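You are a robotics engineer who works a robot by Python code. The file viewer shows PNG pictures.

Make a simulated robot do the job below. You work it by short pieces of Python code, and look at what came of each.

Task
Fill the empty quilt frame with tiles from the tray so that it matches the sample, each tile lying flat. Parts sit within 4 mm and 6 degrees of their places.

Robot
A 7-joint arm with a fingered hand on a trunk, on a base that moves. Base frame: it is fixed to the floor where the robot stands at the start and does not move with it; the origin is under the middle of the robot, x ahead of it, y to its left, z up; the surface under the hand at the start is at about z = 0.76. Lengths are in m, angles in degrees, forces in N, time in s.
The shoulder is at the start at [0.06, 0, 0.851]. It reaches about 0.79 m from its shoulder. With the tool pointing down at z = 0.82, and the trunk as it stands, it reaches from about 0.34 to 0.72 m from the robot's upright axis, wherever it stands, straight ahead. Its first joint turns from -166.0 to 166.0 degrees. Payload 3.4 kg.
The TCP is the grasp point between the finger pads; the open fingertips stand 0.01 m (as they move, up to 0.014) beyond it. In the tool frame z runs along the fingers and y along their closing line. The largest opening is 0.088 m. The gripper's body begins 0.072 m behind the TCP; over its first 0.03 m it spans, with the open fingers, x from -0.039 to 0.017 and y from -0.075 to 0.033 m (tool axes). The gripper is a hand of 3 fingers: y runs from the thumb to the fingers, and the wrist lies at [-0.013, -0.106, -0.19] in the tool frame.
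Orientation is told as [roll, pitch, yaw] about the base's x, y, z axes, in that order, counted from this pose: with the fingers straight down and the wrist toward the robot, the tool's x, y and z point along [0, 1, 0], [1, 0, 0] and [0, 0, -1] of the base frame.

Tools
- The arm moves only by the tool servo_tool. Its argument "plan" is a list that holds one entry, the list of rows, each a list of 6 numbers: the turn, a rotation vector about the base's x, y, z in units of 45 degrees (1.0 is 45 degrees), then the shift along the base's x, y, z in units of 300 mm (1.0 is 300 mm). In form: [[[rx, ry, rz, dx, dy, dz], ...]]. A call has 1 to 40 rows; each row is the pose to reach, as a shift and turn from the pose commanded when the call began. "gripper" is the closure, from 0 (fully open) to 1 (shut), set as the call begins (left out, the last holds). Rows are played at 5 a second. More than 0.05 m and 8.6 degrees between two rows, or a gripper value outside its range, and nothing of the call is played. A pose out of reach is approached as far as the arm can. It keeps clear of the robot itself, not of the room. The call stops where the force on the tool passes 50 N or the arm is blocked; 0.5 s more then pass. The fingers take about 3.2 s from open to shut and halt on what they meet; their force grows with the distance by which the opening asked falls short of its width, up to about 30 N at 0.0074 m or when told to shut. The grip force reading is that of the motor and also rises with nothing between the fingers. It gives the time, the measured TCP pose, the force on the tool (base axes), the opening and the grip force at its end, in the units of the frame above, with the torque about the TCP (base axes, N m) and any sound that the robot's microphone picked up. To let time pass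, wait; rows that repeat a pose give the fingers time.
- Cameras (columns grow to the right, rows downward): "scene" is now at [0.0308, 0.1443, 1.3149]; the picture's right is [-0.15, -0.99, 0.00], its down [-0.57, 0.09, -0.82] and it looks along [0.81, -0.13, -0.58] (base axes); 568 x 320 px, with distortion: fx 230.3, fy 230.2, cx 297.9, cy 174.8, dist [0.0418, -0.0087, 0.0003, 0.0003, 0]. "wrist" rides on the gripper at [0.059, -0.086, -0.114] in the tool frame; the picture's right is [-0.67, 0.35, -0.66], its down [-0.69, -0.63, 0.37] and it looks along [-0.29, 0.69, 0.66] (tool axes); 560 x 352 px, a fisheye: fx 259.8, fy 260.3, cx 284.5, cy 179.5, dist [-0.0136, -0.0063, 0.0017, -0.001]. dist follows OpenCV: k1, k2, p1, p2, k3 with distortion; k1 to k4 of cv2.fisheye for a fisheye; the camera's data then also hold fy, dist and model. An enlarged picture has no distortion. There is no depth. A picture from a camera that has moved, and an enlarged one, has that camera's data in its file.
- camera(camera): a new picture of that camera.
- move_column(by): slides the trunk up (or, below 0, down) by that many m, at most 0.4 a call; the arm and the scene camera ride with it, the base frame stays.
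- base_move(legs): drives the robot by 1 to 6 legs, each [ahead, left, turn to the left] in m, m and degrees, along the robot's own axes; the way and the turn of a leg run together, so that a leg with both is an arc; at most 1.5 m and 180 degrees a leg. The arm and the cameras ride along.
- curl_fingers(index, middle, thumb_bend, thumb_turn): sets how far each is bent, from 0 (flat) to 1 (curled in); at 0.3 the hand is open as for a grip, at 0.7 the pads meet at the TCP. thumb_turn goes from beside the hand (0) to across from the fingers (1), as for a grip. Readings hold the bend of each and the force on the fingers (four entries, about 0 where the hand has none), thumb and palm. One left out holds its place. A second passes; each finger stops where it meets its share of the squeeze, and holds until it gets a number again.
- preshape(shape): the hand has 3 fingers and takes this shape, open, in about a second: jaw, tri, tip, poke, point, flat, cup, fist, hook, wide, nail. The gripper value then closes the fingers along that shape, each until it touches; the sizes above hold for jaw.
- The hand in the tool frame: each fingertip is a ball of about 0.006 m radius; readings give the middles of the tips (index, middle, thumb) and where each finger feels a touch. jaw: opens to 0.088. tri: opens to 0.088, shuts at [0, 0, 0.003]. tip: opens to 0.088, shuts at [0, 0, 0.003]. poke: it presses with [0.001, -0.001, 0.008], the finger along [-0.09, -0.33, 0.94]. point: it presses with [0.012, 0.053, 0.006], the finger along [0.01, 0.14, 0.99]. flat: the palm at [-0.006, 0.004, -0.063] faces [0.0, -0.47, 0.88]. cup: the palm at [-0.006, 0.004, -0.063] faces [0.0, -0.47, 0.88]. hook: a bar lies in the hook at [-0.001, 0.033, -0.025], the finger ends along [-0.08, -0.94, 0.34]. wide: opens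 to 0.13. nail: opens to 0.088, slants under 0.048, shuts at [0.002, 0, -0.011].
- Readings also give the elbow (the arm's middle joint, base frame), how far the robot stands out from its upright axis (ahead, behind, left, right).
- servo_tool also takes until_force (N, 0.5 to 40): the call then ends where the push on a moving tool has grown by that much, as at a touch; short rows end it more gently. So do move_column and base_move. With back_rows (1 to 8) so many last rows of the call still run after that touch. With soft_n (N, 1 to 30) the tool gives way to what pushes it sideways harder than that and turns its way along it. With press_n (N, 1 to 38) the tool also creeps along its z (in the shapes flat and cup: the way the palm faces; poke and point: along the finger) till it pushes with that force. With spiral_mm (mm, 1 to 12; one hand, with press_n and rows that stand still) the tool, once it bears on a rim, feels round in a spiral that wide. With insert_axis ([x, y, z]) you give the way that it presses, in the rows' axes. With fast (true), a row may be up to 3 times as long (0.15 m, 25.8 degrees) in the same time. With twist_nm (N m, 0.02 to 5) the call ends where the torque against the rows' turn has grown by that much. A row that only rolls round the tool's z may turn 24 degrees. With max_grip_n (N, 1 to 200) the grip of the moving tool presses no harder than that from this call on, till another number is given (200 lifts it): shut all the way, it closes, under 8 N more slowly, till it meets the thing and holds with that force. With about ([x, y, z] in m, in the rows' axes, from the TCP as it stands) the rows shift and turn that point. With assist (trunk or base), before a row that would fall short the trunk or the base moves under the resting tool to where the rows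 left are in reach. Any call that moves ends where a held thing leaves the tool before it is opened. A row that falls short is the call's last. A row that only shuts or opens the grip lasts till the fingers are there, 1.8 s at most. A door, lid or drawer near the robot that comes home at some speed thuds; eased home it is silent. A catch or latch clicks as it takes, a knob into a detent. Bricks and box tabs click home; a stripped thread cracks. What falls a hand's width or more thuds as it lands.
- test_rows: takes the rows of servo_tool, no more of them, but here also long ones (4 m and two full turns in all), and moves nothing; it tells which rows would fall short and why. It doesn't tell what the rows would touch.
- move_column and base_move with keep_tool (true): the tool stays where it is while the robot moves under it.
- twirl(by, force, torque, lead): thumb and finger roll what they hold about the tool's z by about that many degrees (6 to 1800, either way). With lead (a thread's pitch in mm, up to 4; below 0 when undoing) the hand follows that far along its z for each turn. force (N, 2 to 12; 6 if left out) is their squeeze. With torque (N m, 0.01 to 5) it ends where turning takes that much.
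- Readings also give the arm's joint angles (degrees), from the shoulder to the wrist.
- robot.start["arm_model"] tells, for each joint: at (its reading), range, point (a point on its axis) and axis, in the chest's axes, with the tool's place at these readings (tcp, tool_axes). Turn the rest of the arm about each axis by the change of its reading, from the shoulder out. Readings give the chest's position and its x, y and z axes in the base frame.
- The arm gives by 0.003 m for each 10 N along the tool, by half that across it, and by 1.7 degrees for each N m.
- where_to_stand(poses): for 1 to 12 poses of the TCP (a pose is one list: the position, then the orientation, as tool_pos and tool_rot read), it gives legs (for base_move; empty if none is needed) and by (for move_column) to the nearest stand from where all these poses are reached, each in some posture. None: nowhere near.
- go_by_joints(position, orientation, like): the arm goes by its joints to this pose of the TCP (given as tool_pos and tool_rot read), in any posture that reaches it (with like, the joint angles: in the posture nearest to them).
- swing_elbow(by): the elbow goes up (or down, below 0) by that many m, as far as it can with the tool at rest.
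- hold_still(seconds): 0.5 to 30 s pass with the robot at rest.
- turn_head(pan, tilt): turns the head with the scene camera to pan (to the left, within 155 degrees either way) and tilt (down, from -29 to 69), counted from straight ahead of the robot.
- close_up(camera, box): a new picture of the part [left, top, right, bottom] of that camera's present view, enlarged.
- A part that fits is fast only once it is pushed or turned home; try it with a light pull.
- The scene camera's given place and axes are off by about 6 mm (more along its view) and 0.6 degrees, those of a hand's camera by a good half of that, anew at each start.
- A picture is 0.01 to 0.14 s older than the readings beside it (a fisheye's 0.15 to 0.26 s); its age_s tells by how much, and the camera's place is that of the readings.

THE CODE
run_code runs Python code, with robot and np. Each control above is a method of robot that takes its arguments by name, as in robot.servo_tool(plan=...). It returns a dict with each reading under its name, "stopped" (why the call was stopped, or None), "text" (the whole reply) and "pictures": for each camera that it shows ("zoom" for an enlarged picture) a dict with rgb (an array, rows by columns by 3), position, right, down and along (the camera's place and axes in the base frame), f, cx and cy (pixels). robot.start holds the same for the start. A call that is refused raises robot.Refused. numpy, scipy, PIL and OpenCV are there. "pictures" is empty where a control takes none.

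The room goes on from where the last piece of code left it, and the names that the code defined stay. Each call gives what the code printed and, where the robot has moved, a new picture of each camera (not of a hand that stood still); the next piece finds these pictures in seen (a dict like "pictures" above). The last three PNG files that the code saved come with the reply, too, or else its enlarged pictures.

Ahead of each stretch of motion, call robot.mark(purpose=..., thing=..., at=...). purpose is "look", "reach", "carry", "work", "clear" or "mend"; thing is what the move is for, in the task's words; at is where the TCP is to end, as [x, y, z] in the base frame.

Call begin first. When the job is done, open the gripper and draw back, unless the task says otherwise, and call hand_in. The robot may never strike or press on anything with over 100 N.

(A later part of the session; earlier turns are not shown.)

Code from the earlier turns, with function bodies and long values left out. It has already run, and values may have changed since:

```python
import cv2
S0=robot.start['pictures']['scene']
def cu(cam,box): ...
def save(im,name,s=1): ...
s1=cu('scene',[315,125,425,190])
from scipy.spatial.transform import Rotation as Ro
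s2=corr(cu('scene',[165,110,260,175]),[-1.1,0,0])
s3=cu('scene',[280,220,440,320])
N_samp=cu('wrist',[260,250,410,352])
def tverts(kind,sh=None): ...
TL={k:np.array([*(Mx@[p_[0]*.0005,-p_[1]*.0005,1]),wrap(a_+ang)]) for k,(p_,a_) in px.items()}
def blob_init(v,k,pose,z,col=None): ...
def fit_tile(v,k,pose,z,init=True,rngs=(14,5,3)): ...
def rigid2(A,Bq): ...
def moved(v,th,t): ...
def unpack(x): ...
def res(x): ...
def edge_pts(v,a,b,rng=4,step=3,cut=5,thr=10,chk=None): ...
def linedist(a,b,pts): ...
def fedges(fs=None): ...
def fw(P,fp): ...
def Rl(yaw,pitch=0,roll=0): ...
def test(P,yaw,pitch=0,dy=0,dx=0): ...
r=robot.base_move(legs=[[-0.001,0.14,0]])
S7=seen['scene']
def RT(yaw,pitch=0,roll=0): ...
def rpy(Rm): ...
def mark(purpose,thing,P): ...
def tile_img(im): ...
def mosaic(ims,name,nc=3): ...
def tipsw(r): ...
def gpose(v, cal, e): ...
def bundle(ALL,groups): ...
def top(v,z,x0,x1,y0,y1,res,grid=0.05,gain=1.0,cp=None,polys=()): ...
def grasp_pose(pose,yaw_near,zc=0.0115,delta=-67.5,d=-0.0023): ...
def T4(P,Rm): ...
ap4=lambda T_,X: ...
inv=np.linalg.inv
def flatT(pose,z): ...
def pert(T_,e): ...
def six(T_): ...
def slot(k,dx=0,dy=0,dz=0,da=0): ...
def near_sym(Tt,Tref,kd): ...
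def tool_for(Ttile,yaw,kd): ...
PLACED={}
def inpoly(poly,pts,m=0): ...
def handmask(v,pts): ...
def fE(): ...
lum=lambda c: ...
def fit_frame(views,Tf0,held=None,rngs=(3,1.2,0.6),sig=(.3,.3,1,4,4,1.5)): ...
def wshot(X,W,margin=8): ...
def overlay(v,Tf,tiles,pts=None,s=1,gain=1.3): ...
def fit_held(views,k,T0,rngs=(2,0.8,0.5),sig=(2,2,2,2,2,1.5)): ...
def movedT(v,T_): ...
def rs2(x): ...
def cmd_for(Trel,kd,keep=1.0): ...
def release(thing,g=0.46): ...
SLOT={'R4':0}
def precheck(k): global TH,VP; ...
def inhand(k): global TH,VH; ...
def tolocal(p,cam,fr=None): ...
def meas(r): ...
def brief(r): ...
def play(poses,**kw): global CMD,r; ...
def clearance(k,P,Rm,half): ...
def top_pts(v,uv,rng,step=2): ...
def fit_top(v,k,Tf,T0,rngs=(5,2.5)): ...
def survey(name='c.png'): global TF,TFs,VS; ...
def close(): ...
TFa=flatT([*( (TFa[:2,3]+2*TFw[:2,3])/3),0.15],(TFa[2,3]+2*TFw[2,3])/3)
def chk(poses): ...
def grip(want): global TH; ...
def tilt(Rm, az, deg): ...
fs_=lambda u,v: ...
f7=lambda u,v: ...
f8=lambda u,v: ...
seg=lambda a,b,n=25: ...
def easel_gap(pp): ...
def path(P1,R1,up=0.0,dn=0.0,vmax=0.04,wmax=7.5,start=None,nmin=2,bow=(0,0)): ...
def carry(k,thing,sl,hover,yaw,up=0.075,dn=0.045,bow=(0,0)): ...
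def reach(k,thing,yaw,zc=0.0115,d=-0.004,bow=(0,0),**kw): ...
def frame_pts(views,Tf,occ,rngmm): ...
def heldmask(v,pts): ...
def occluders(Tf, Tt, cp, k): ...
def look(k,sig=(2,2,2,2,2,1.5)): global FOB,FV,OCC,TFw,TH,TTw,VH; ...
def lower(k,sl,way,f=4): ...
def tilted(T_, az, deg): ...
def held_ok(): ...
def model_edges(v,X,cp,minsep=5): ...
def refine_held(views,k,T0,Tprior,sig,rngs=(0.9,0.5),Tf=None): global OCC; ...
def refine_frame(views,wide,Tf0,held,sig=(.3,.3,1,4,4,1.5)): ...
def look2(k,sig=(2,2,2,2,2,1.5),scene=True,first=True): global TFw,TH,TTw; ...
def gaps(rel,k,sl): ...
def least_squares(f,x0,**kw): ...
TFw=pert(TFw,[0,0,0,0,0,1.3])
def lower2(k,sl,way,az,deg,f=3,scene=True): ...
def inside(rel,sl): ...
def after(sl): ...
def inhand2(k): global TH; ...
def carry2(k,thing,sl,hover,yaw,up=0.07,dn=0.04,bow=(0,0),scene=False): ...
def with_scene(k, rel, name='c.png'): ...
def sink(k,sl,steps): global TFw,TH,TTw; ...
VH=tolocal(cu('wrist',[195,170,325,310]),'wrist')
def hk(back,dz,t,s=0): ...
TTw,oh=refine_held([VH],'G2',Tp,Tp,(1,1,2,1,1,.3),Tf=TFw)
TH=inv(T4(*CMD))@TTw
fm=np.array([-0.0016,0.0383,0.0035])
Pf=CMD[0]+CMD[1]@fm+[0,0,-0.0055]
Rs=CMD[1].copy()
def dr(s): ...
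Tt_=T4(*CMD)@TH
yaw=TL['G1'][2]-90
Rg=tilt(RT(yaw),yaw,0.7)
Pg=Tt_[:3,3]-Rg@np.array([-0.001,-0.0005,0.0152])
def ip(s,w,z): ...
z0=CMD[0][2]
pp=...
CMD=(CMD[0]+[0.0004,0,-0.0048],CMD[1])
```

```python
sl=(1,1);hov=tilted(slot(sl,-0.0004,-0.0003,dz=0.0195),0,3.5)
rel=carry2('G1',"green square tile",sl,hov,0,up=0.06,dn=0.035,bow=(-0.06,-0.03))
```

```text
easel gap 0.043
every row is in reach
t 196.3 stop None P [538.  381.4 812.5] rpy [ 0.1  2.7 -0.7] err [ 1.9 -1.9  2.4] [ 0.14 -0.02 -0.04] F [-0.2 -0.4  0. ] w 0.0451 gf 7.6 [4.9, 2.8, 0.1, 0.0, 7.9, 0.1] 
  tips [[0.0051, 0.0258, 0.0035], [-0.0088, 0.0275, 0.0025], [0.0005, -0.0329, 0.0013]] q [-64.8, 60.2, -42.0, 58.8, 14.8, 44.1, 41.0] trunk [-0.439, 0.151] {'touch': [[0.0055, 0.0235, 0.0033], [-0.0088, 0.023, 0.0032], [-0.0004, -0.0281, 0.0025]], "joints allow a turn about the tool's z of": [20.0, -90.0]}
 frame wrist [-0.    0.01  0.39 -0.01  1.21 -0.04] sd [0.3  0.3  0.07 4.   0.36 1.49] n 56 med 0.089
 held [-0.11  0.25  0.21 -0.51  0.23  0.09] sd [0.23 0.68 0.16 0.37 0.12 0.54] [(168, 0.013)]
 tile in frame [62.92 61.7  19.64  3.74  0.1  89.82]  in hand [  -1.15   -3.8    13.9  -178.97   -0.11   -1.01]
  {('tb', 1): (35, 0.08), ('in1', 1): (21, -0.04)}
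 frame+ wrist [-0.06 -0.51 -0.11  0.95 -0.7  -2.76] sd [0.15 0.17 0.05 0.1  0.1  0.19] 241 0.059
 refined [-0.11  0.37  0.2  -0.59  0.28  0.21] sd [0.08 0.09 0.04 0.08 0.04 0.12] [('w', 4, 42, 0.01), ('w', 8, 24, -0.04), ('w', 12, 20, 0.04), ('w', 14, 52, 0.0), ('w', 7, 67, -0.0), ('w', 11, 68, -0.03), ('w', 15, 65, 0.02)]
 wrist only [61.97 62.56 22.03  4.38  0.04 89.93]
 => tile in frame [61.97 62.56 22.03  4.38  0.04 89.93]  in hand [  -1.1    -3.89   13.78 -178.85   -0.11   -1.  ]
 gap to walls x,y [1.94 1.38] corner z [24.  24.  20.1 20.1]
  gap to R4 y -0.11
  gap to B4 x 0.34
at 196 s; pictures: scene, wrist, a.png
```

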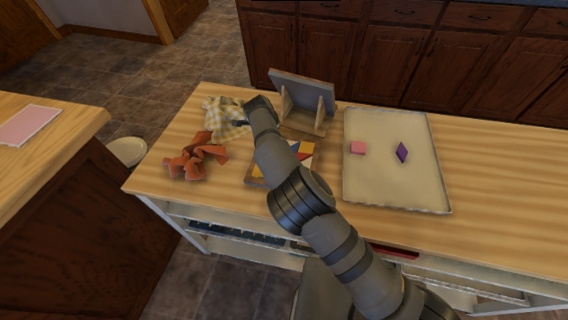

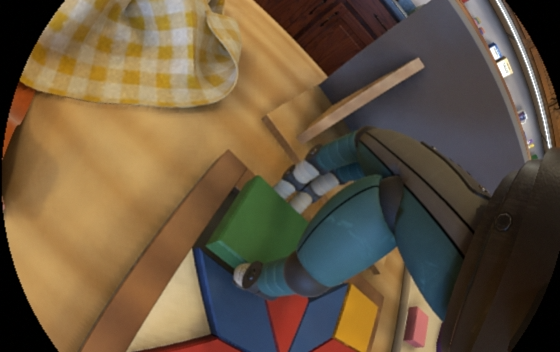

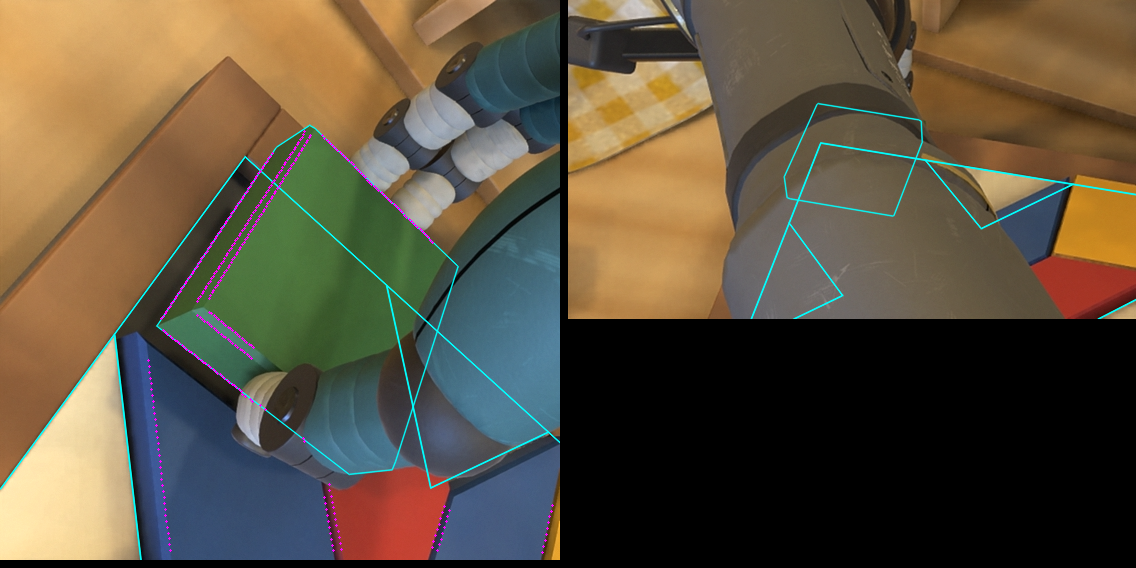

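```python
P_=CMD[0].copy();Rc=CMD[1].copy();TFa0=TFa.copy();TFa=TFw.copy()
play([(P_+[0.0005,0.0004,-0.0035],Rc),(P_+[0.0005,0.0004,-0.0065],Rc),(P_+[0.0005,0.0004,-0.0065],Rc)],until_force=3)
rel=look2('G1',sig=(.5,.5,1,.5,.5,.3),scene=False);gaps(rel,'G1',sl);print(ap4(inv(TFw),tipsw(r)).round(4))
```

```text
t 197.2 stop None P [538.3 383.3 806. ] rpy [ 0.1  2.8 -0.7] err [ 1.7 -0.4  2.4] [ 0.14  0.08 -0.04] F [-0.1 -0.4 -0.6] w 0.0451 gf 7.4 [5.1, 2.8, 0.0, 0.1, 7.9, 0.1] 
  tips [[0.0051, 0.0258, 0.0035], [-0.0088, 0.0275, 0.0025], [0.0005, -0.0329, 0.0013]] q [-64.5, 61.4, -41.8, 58.0, 14.9, 43.9, 41.4] trunk [-0.439, 0.151] {'touch': [[0.0052, 0.0236, 0.0032], [-0.0089, 0.0226, 0.0028], [-0.0004, -0.028, 0.0022]], "joints allow a turn about the tool's z of": [20.0, -90.0]}
 frame wrist [ 0.    0.01  0.29  0.   -0.35  0.01] sd [0.3  0.3  0.08 4.   0.39 1.49] n 57 med 0.099
 held [ 0.19 -0.06 -0.05 -0.01  0.02  0.02] sd [0.15 0.27 0.08 0.15 0.05 0.21] [(167, 0.012)]
 tile in frame [62.72 63.02 15.54  4.31 -0.15 89.58]  in hand [  -1.08   -3.9    13.77 -178.91    0.08   -0.96]
  {('tb', 1): (36, 0.09), ('in1', 1): (21, -0.04)}
 frame+ wrist [-0.35 -0.3  -0.18 -0.7  -0.55 -1.34] sd [0.11 0.19 0.03 0.07 0.07 0.18] 349 0.058
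 refined [ 0.09 -0.04 -0.01 -0.01  0.04  0.03] sd [0.08 0.08 0.04 0.07 0.04 0.11] [('w', 4, 40, 0.01), ('w', 8, 24, -0.04), ('w', 12, 20, 0.04), ('w', 14, 52, 0.01), ('w', 7, 67, 0.0), ('w', 11, 68, -0.03), ('w', 15, 66, 0.02)]
 wrist only [63.34 63.66 16.96  4.62 -0.4  89.79]
 => tile in frame [63.34 63.66 16.96  4.62 -0.4  89.79]  in hand [  -1.06   -3.9    13.76 -178.89   -0.02   -0.99]
 gap to walls x,y [0.51 0.25] corner z [19.2 18.8 14.7 15.1]
  gap to R4 y 0.94
  gap to B4 x 1.67
[[0.0937 0.0691 0.0254]
 [0.0952 0.0552 0.0262]
 [0.0352 0.0657 0.0312]]
at 197 s; pictures: scene, wrist, a.png
```

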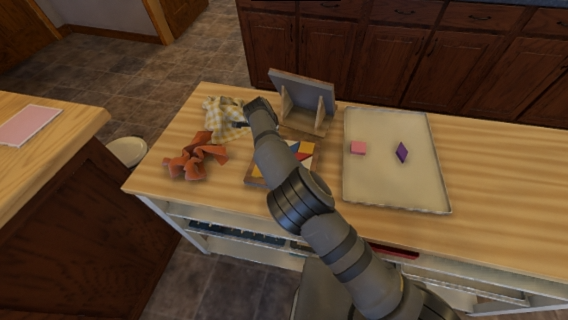

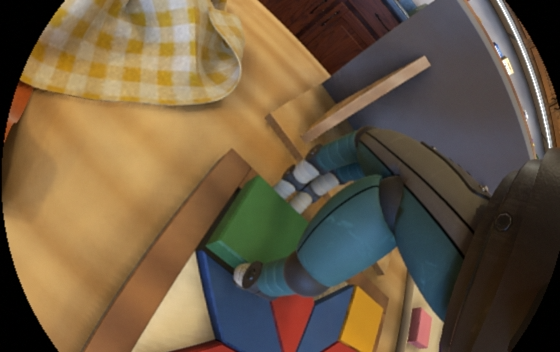

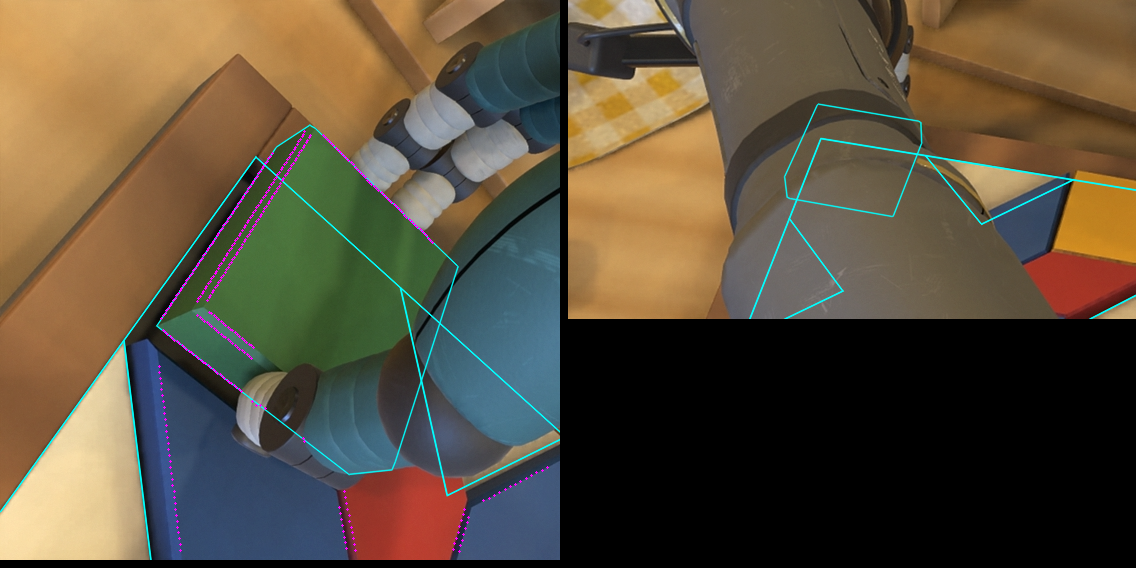

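```python
P_=CMD[0].copy()
play([(P_+[-0.0004,-0.0005,-0.0035],Rc),(P_+[-0.0004,-0.0005,-0.0062],Rc),(P_+[-0.0004,-0.0005,-0.0062],Rc)],until_force=3)
rel=look2('G1',sig=(.5,.5,1,.5,.5,.3),scene=False);gaps(rel,'G1',sl);print(ap4(inv(TFw),tipsw(r)).round(4))
save(overlay(VH,TFw,[ap4(TTw,tverts('S'))],np.zeros((0,2)),s=2),'a.png')
```

```text
t 198.1 stop None P [537.4 383.4 799.1] rpy [ 0.2  2.8 -0.7] err [1.2 0.2 1.7] [ 0.24  0.08 -0.04] F [0.3 0.2 0.9] w 0.0451 gf 8.0 [4.8, 2.6, 0.1, 0.0, 8.9, 0.0] 
  tips [[0.0051, 0.0258, 0.0035], [-0.0088, 0.0275, 0.0025], [0.0005, -0.0329, 0.0013]] q [-64.6, 61.7, -41.6, 58.5, 15.0, 43.0, 41.6] trunk [-0.439, 0.151] {'touch': [[0.0045, 0.0226, 0.0027], [-0.0093, 0.0232, 0.0033], [0.0012, -0.0302, 0.0029]], "joints allow a turn about the tool's z of": [20.0, -90.0]}
 frame wrist [ 0.    0.01  0.3   0.01 -1.01  0.04] sd [0.3  0.3  0.08 4.   0.41 1.49] n 54 med 0.114
 held [-0.2   0.37 -0.14  0.09 -0.09 -0.15] sd [0.17 0.32 0.1  0.18 0.06 0.24] [(117, 0.017)]
 tile in frame [62.36 63.12  9.17  4.7   0.16 89.48]  in hand [  -1.15   -3.8    13.91 -178.52   -0.22   -0.85]
  {('tb', 1): (35, 0.09), ('in1', 1): (19, -0.04)}
 frame+ wrist [-0.16 -0.98  0.51  0.55 -0.1  -0.52] sd [0.12 0.21 0.05 0.09 0.09 0.2 ] 343 0.159
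 refined [-0.23  0.1  -0.1  -0.17 -0.02  0.11] sd [0.09 0.17 0.06 0.19 0.06 0.25] [('w', 8, 24, -0.04), ('w', 12, 20, 0.05), ('w', 14, 52, -0.0), ('w', 7, 67, 0.01), ('w', 11, 68, -0.03), ('w', 15, 66, 0.02)]
 wrist only [62.29 62.72  9.09  5.41  0.04 89.01]
 => tile in frame [62.29 62.72  9.09  5.41  0.04 89.01]  in hand [  -1.08   -4.07   13.65 -178.79   -0.25   -0.89]
 gap to walls x,y [1.22 0.82] corner z [11.5 11.5  6.7  6.6]
  gap to R4 y -0.36
  gap to B4 x 0.33
[[0.093  0.0679 0.017 ]
 [0.0943 0.0539 0.0179]
 [0.0345 0.0652 0.0235]]
at 198 s; pictures: scene, wrist, a.png
```

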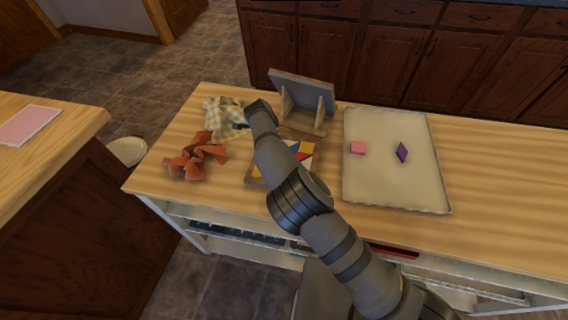

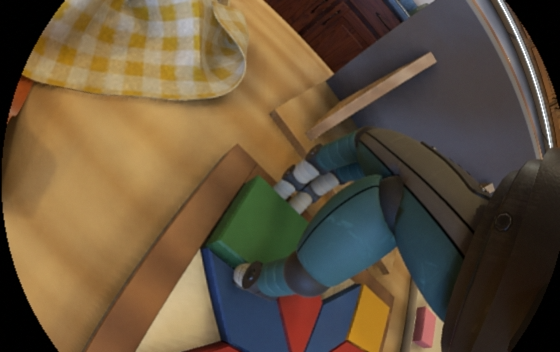

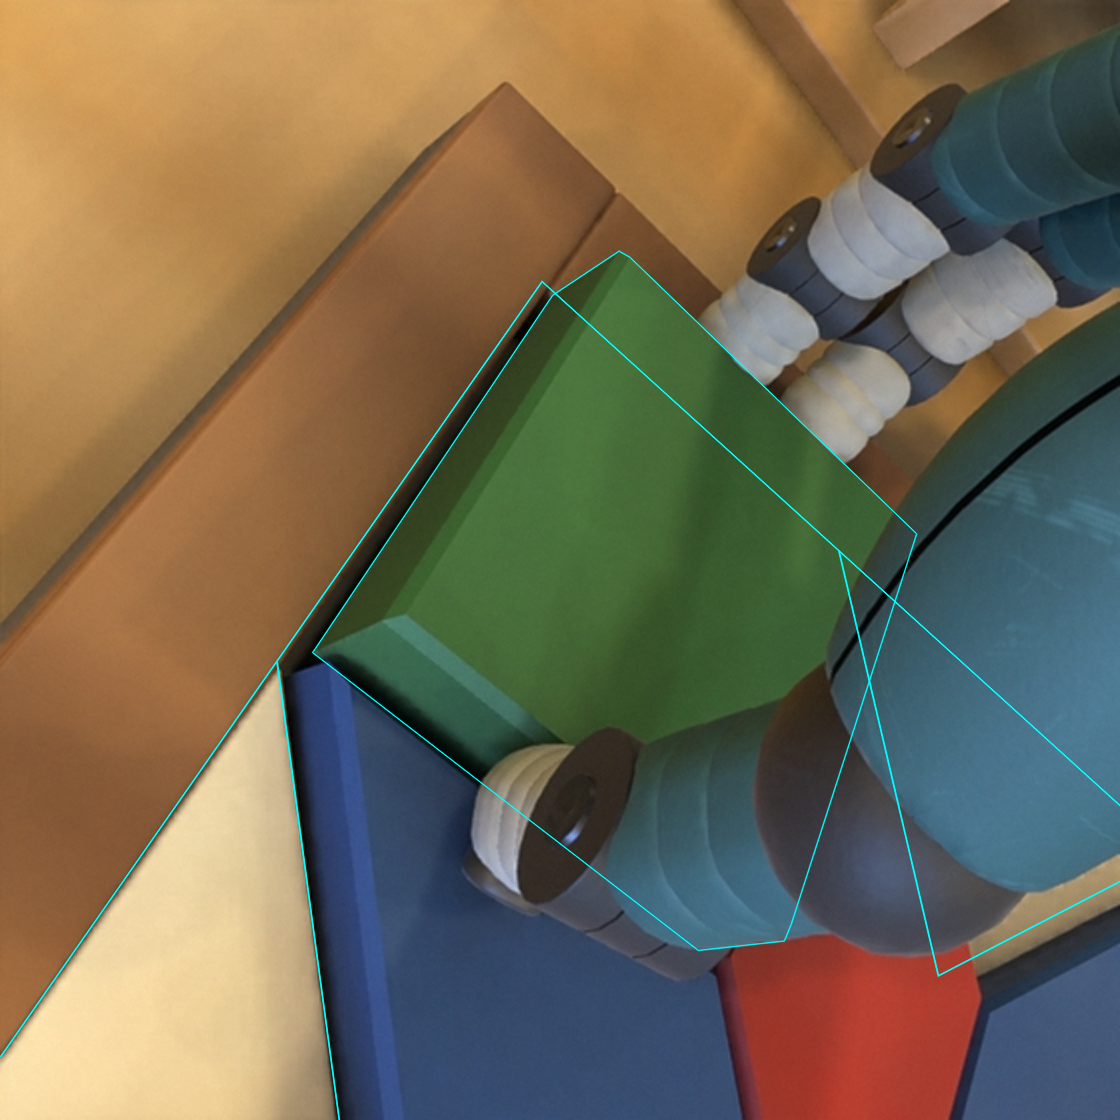

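```python
release("green square tile",0.33);after(sl)
```

```text
t 199.3 stop None P [538.1 381.4 799.1] rpy [ 0.1  2.8 -0.7] err [ 2.  -1.8  1.7] [ 0.14  0.08 -0.04] F [ 0.1 -0.1 -0.3] w 0.0609 gf 0.1 [0.0, 0.0, 0.1, 0.0, 0.2, 0.0] 
  tips [[0.0064, 0.0363, 0.0042], [-0.0096, 0.0344, 0.0026], [0.0007, -0.0391, 0.0016]] q [-64.6, 61.8, -41.6, 58.5, 15.0, 43.0, 41.6] trunk [-0.439, 0.151] {'mean force': [-0.02, 0.11, 0.7], "joints allow a turn about the tool's z of": [20.0, -90.0]}
at 199 s; pictures: scene, wrist, c.png
```

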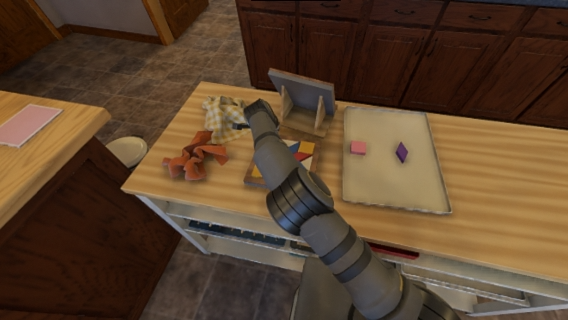

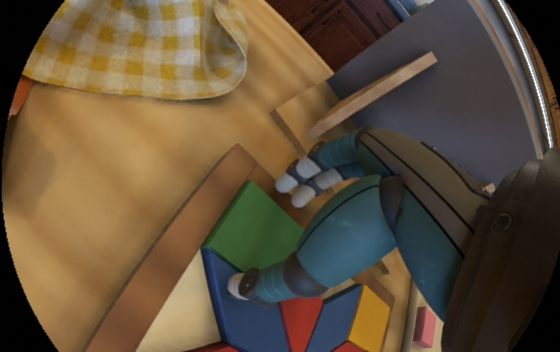

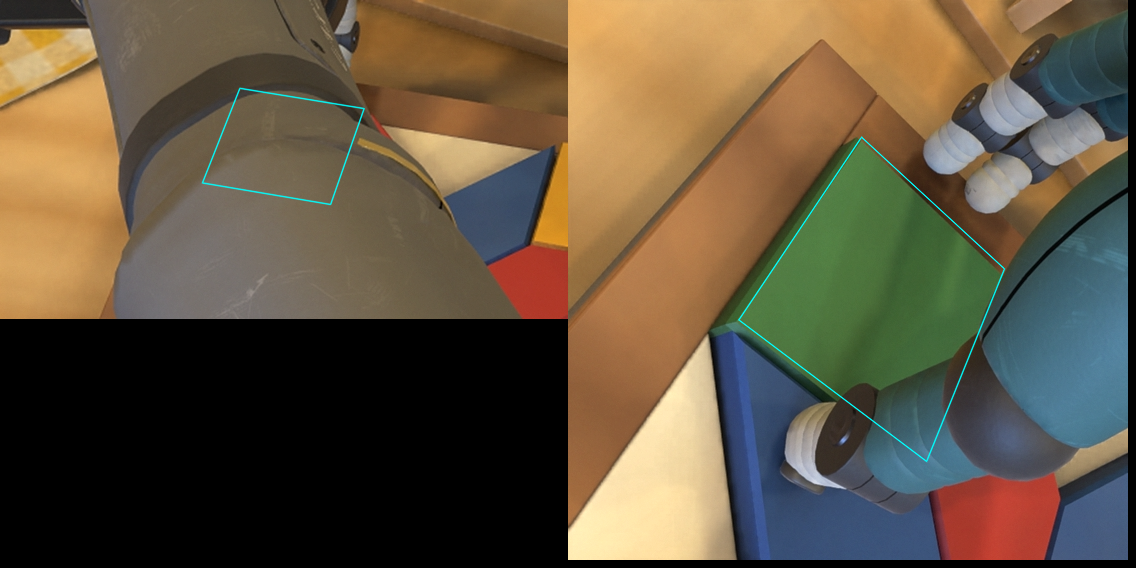

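```python
PLACED['G1']=slot((1,1));SLOT['G1']=(1,1)
Pe=np.array([0.45,0.06,0.92]);st=(CMD[0]+[0,0,0.008],CMD[1]);pp=[st]+path(Pe,RT(0),up=0.05,dn=0.0,start=st,bow=(-0.04,0.01));g=easel_gap(pp);print(g,len(pp))
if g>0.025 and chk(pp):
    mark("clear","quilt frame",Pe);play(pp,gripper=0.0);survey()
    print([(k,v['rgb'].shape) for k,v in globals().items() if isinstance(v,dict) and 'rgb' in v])
```

```text
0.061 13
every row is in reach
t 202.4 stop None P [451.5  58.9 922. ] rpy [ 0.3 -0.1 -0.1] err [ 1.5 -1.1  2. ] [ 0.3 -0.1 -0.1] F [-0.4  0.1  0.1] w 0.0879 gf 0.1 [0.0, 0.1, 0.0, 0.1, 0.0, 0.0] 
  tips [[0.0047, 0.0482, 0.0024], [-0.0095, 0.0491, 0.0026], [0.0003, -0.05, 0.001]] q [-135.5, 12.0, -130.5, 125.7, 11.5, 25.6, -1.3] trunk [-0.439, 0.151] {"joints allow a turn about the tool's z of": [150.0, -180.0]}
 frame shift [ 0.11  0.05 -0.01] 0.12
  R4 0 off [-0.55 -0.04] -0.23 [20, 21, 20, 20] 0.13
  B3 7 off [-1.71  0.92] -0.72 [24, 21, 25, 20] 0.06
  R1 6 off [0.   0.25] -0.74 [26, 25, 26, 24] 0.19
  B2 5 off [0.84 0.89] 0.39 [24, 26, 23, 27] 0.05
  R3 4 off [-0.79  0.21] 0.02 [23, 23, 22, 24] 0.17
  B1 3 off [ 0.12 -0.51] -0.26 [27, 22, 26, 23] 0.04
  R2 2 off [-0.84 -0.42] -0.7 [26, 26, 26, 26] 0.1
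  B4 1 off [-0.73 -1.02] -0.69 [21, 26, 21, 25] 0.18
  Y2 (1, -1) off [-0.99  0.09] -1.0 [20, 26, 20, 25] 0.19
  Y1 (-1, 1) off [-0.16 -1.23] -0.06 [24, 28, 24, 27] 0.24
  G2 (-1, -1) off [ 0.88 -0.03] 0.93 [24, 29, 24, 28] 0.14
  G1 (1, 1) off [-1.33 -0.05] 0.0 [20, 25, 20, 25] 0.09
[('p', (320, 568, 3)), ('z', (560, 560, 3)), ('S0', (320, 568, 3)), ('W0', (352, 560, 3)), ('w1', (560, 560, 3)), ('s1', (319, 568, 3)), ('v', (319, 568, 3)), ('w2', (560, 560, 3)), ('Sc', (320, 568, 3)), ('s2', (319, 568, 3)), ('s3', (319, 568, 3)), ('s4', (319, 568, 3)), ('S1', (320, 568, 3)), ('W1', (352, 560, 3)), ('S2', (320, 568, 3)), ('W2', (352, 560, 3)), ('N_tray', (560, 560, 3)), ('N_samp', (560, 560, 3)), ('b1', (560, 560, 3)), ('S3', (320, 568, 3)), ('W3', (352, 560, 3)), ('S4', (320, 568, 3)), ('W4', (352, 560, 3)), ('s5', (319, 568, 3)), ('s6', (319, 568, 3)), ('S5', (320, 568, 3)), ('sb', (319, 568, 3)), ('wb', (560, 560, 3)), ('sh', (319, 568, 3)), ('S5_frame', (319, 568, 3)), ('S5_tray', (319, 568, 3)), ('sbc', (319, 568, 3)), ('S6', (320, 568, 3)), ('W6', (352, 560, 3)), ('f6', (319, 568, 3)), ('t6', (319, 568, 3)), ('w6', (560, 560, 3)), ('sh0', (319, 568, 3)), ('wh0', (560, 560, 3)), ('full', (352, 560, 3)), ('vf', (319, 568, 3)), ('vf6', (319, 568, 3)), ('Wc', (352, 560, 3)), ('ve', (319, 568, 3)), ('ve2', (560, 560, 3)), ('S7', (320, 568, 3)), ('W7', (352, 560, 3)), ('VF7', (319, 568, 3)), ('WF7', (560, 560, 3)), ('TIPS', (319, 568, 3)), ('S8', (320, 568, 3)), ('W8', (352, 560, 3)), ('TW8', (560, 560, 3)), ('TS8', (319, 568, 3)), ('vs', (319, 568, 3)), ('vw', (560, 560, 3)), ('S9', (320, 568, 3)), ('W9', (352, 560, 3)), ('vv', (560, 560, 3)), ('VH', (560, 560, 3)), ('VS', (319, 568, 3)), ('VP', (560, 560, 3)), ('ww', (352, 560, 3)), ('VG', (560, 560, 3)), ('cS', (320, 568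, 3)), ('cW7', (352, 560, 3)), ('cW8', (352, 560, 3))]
at 202 s; pictures: scene, wrist, c.png
```

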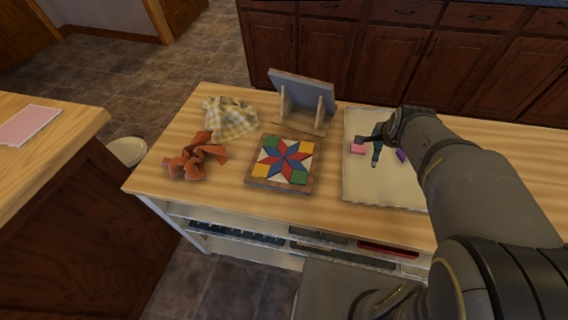

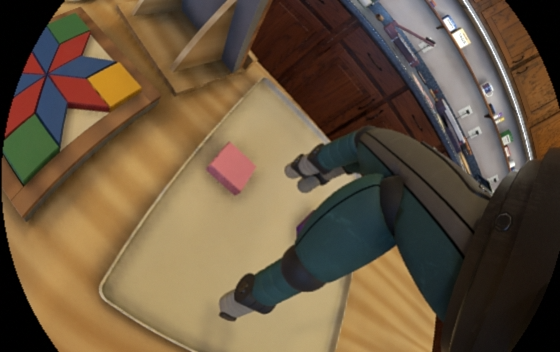

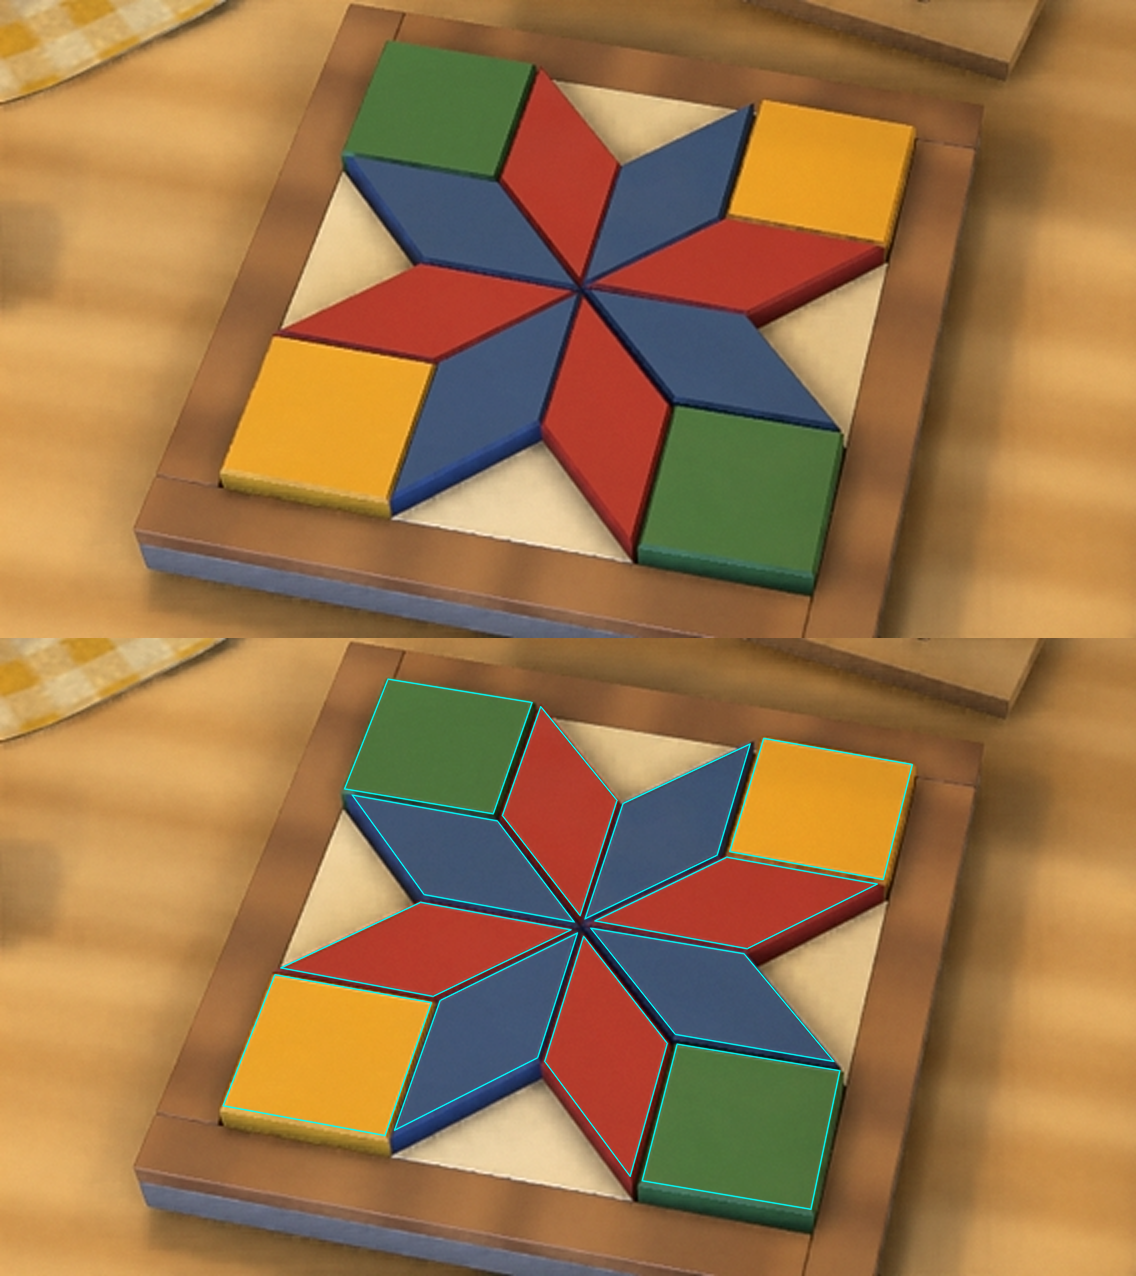

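```python
z_=cu('wrist',[0,5,190,225])['rgb']
mosaic([N_samp['rgb'],cv2.resize(z_,(560,560))],'a.png',2)
mosaic([S0['rgb'],s1['rgb'],s2['rgb'],s3['rgb'],S7['rgb'],robot.camera(camera='scene')['pictures']['scene']['rgb']],'b.png',2)
```

```text
at 202 s; pictures: a.png, b.png
```

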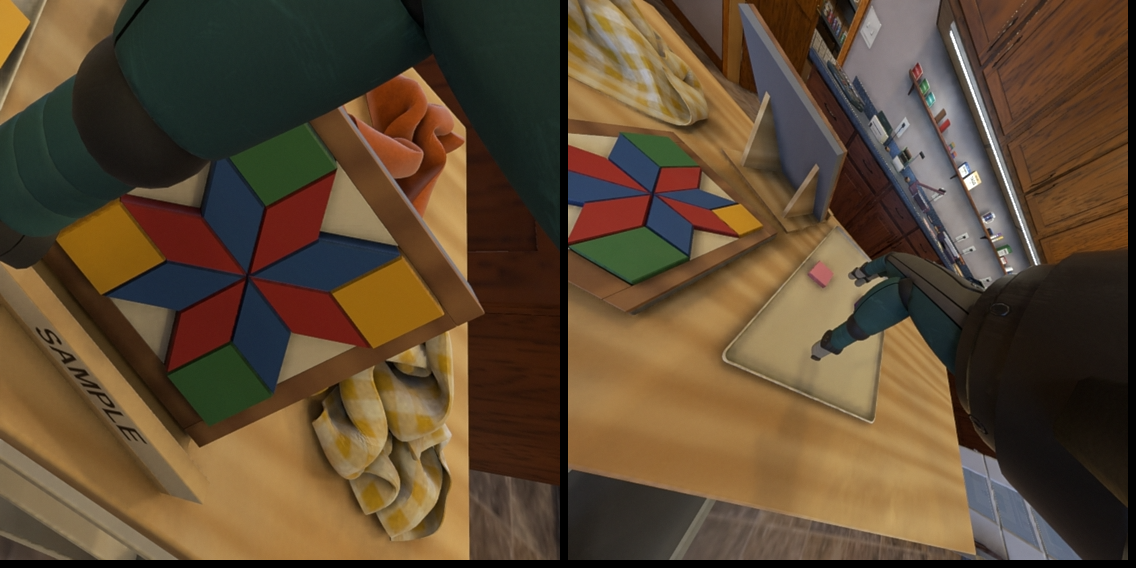

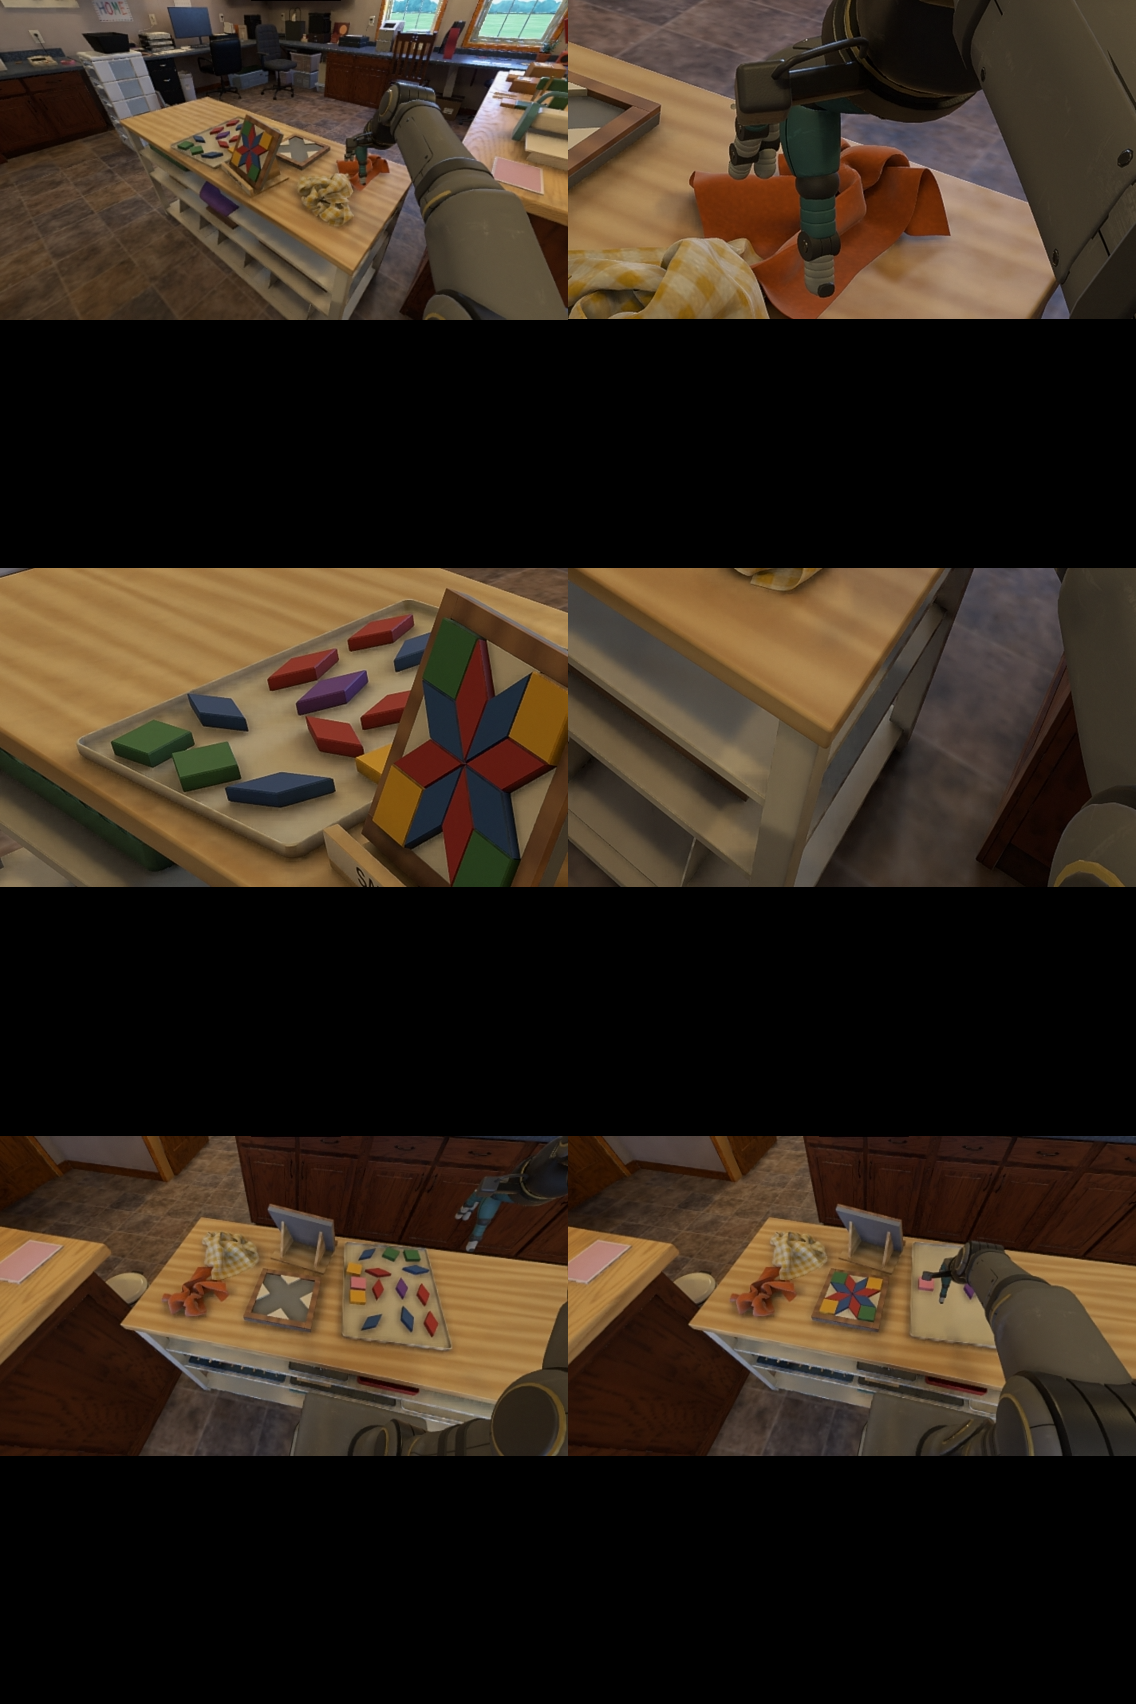

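Request:
hand_in()

```text
Handed in.
```

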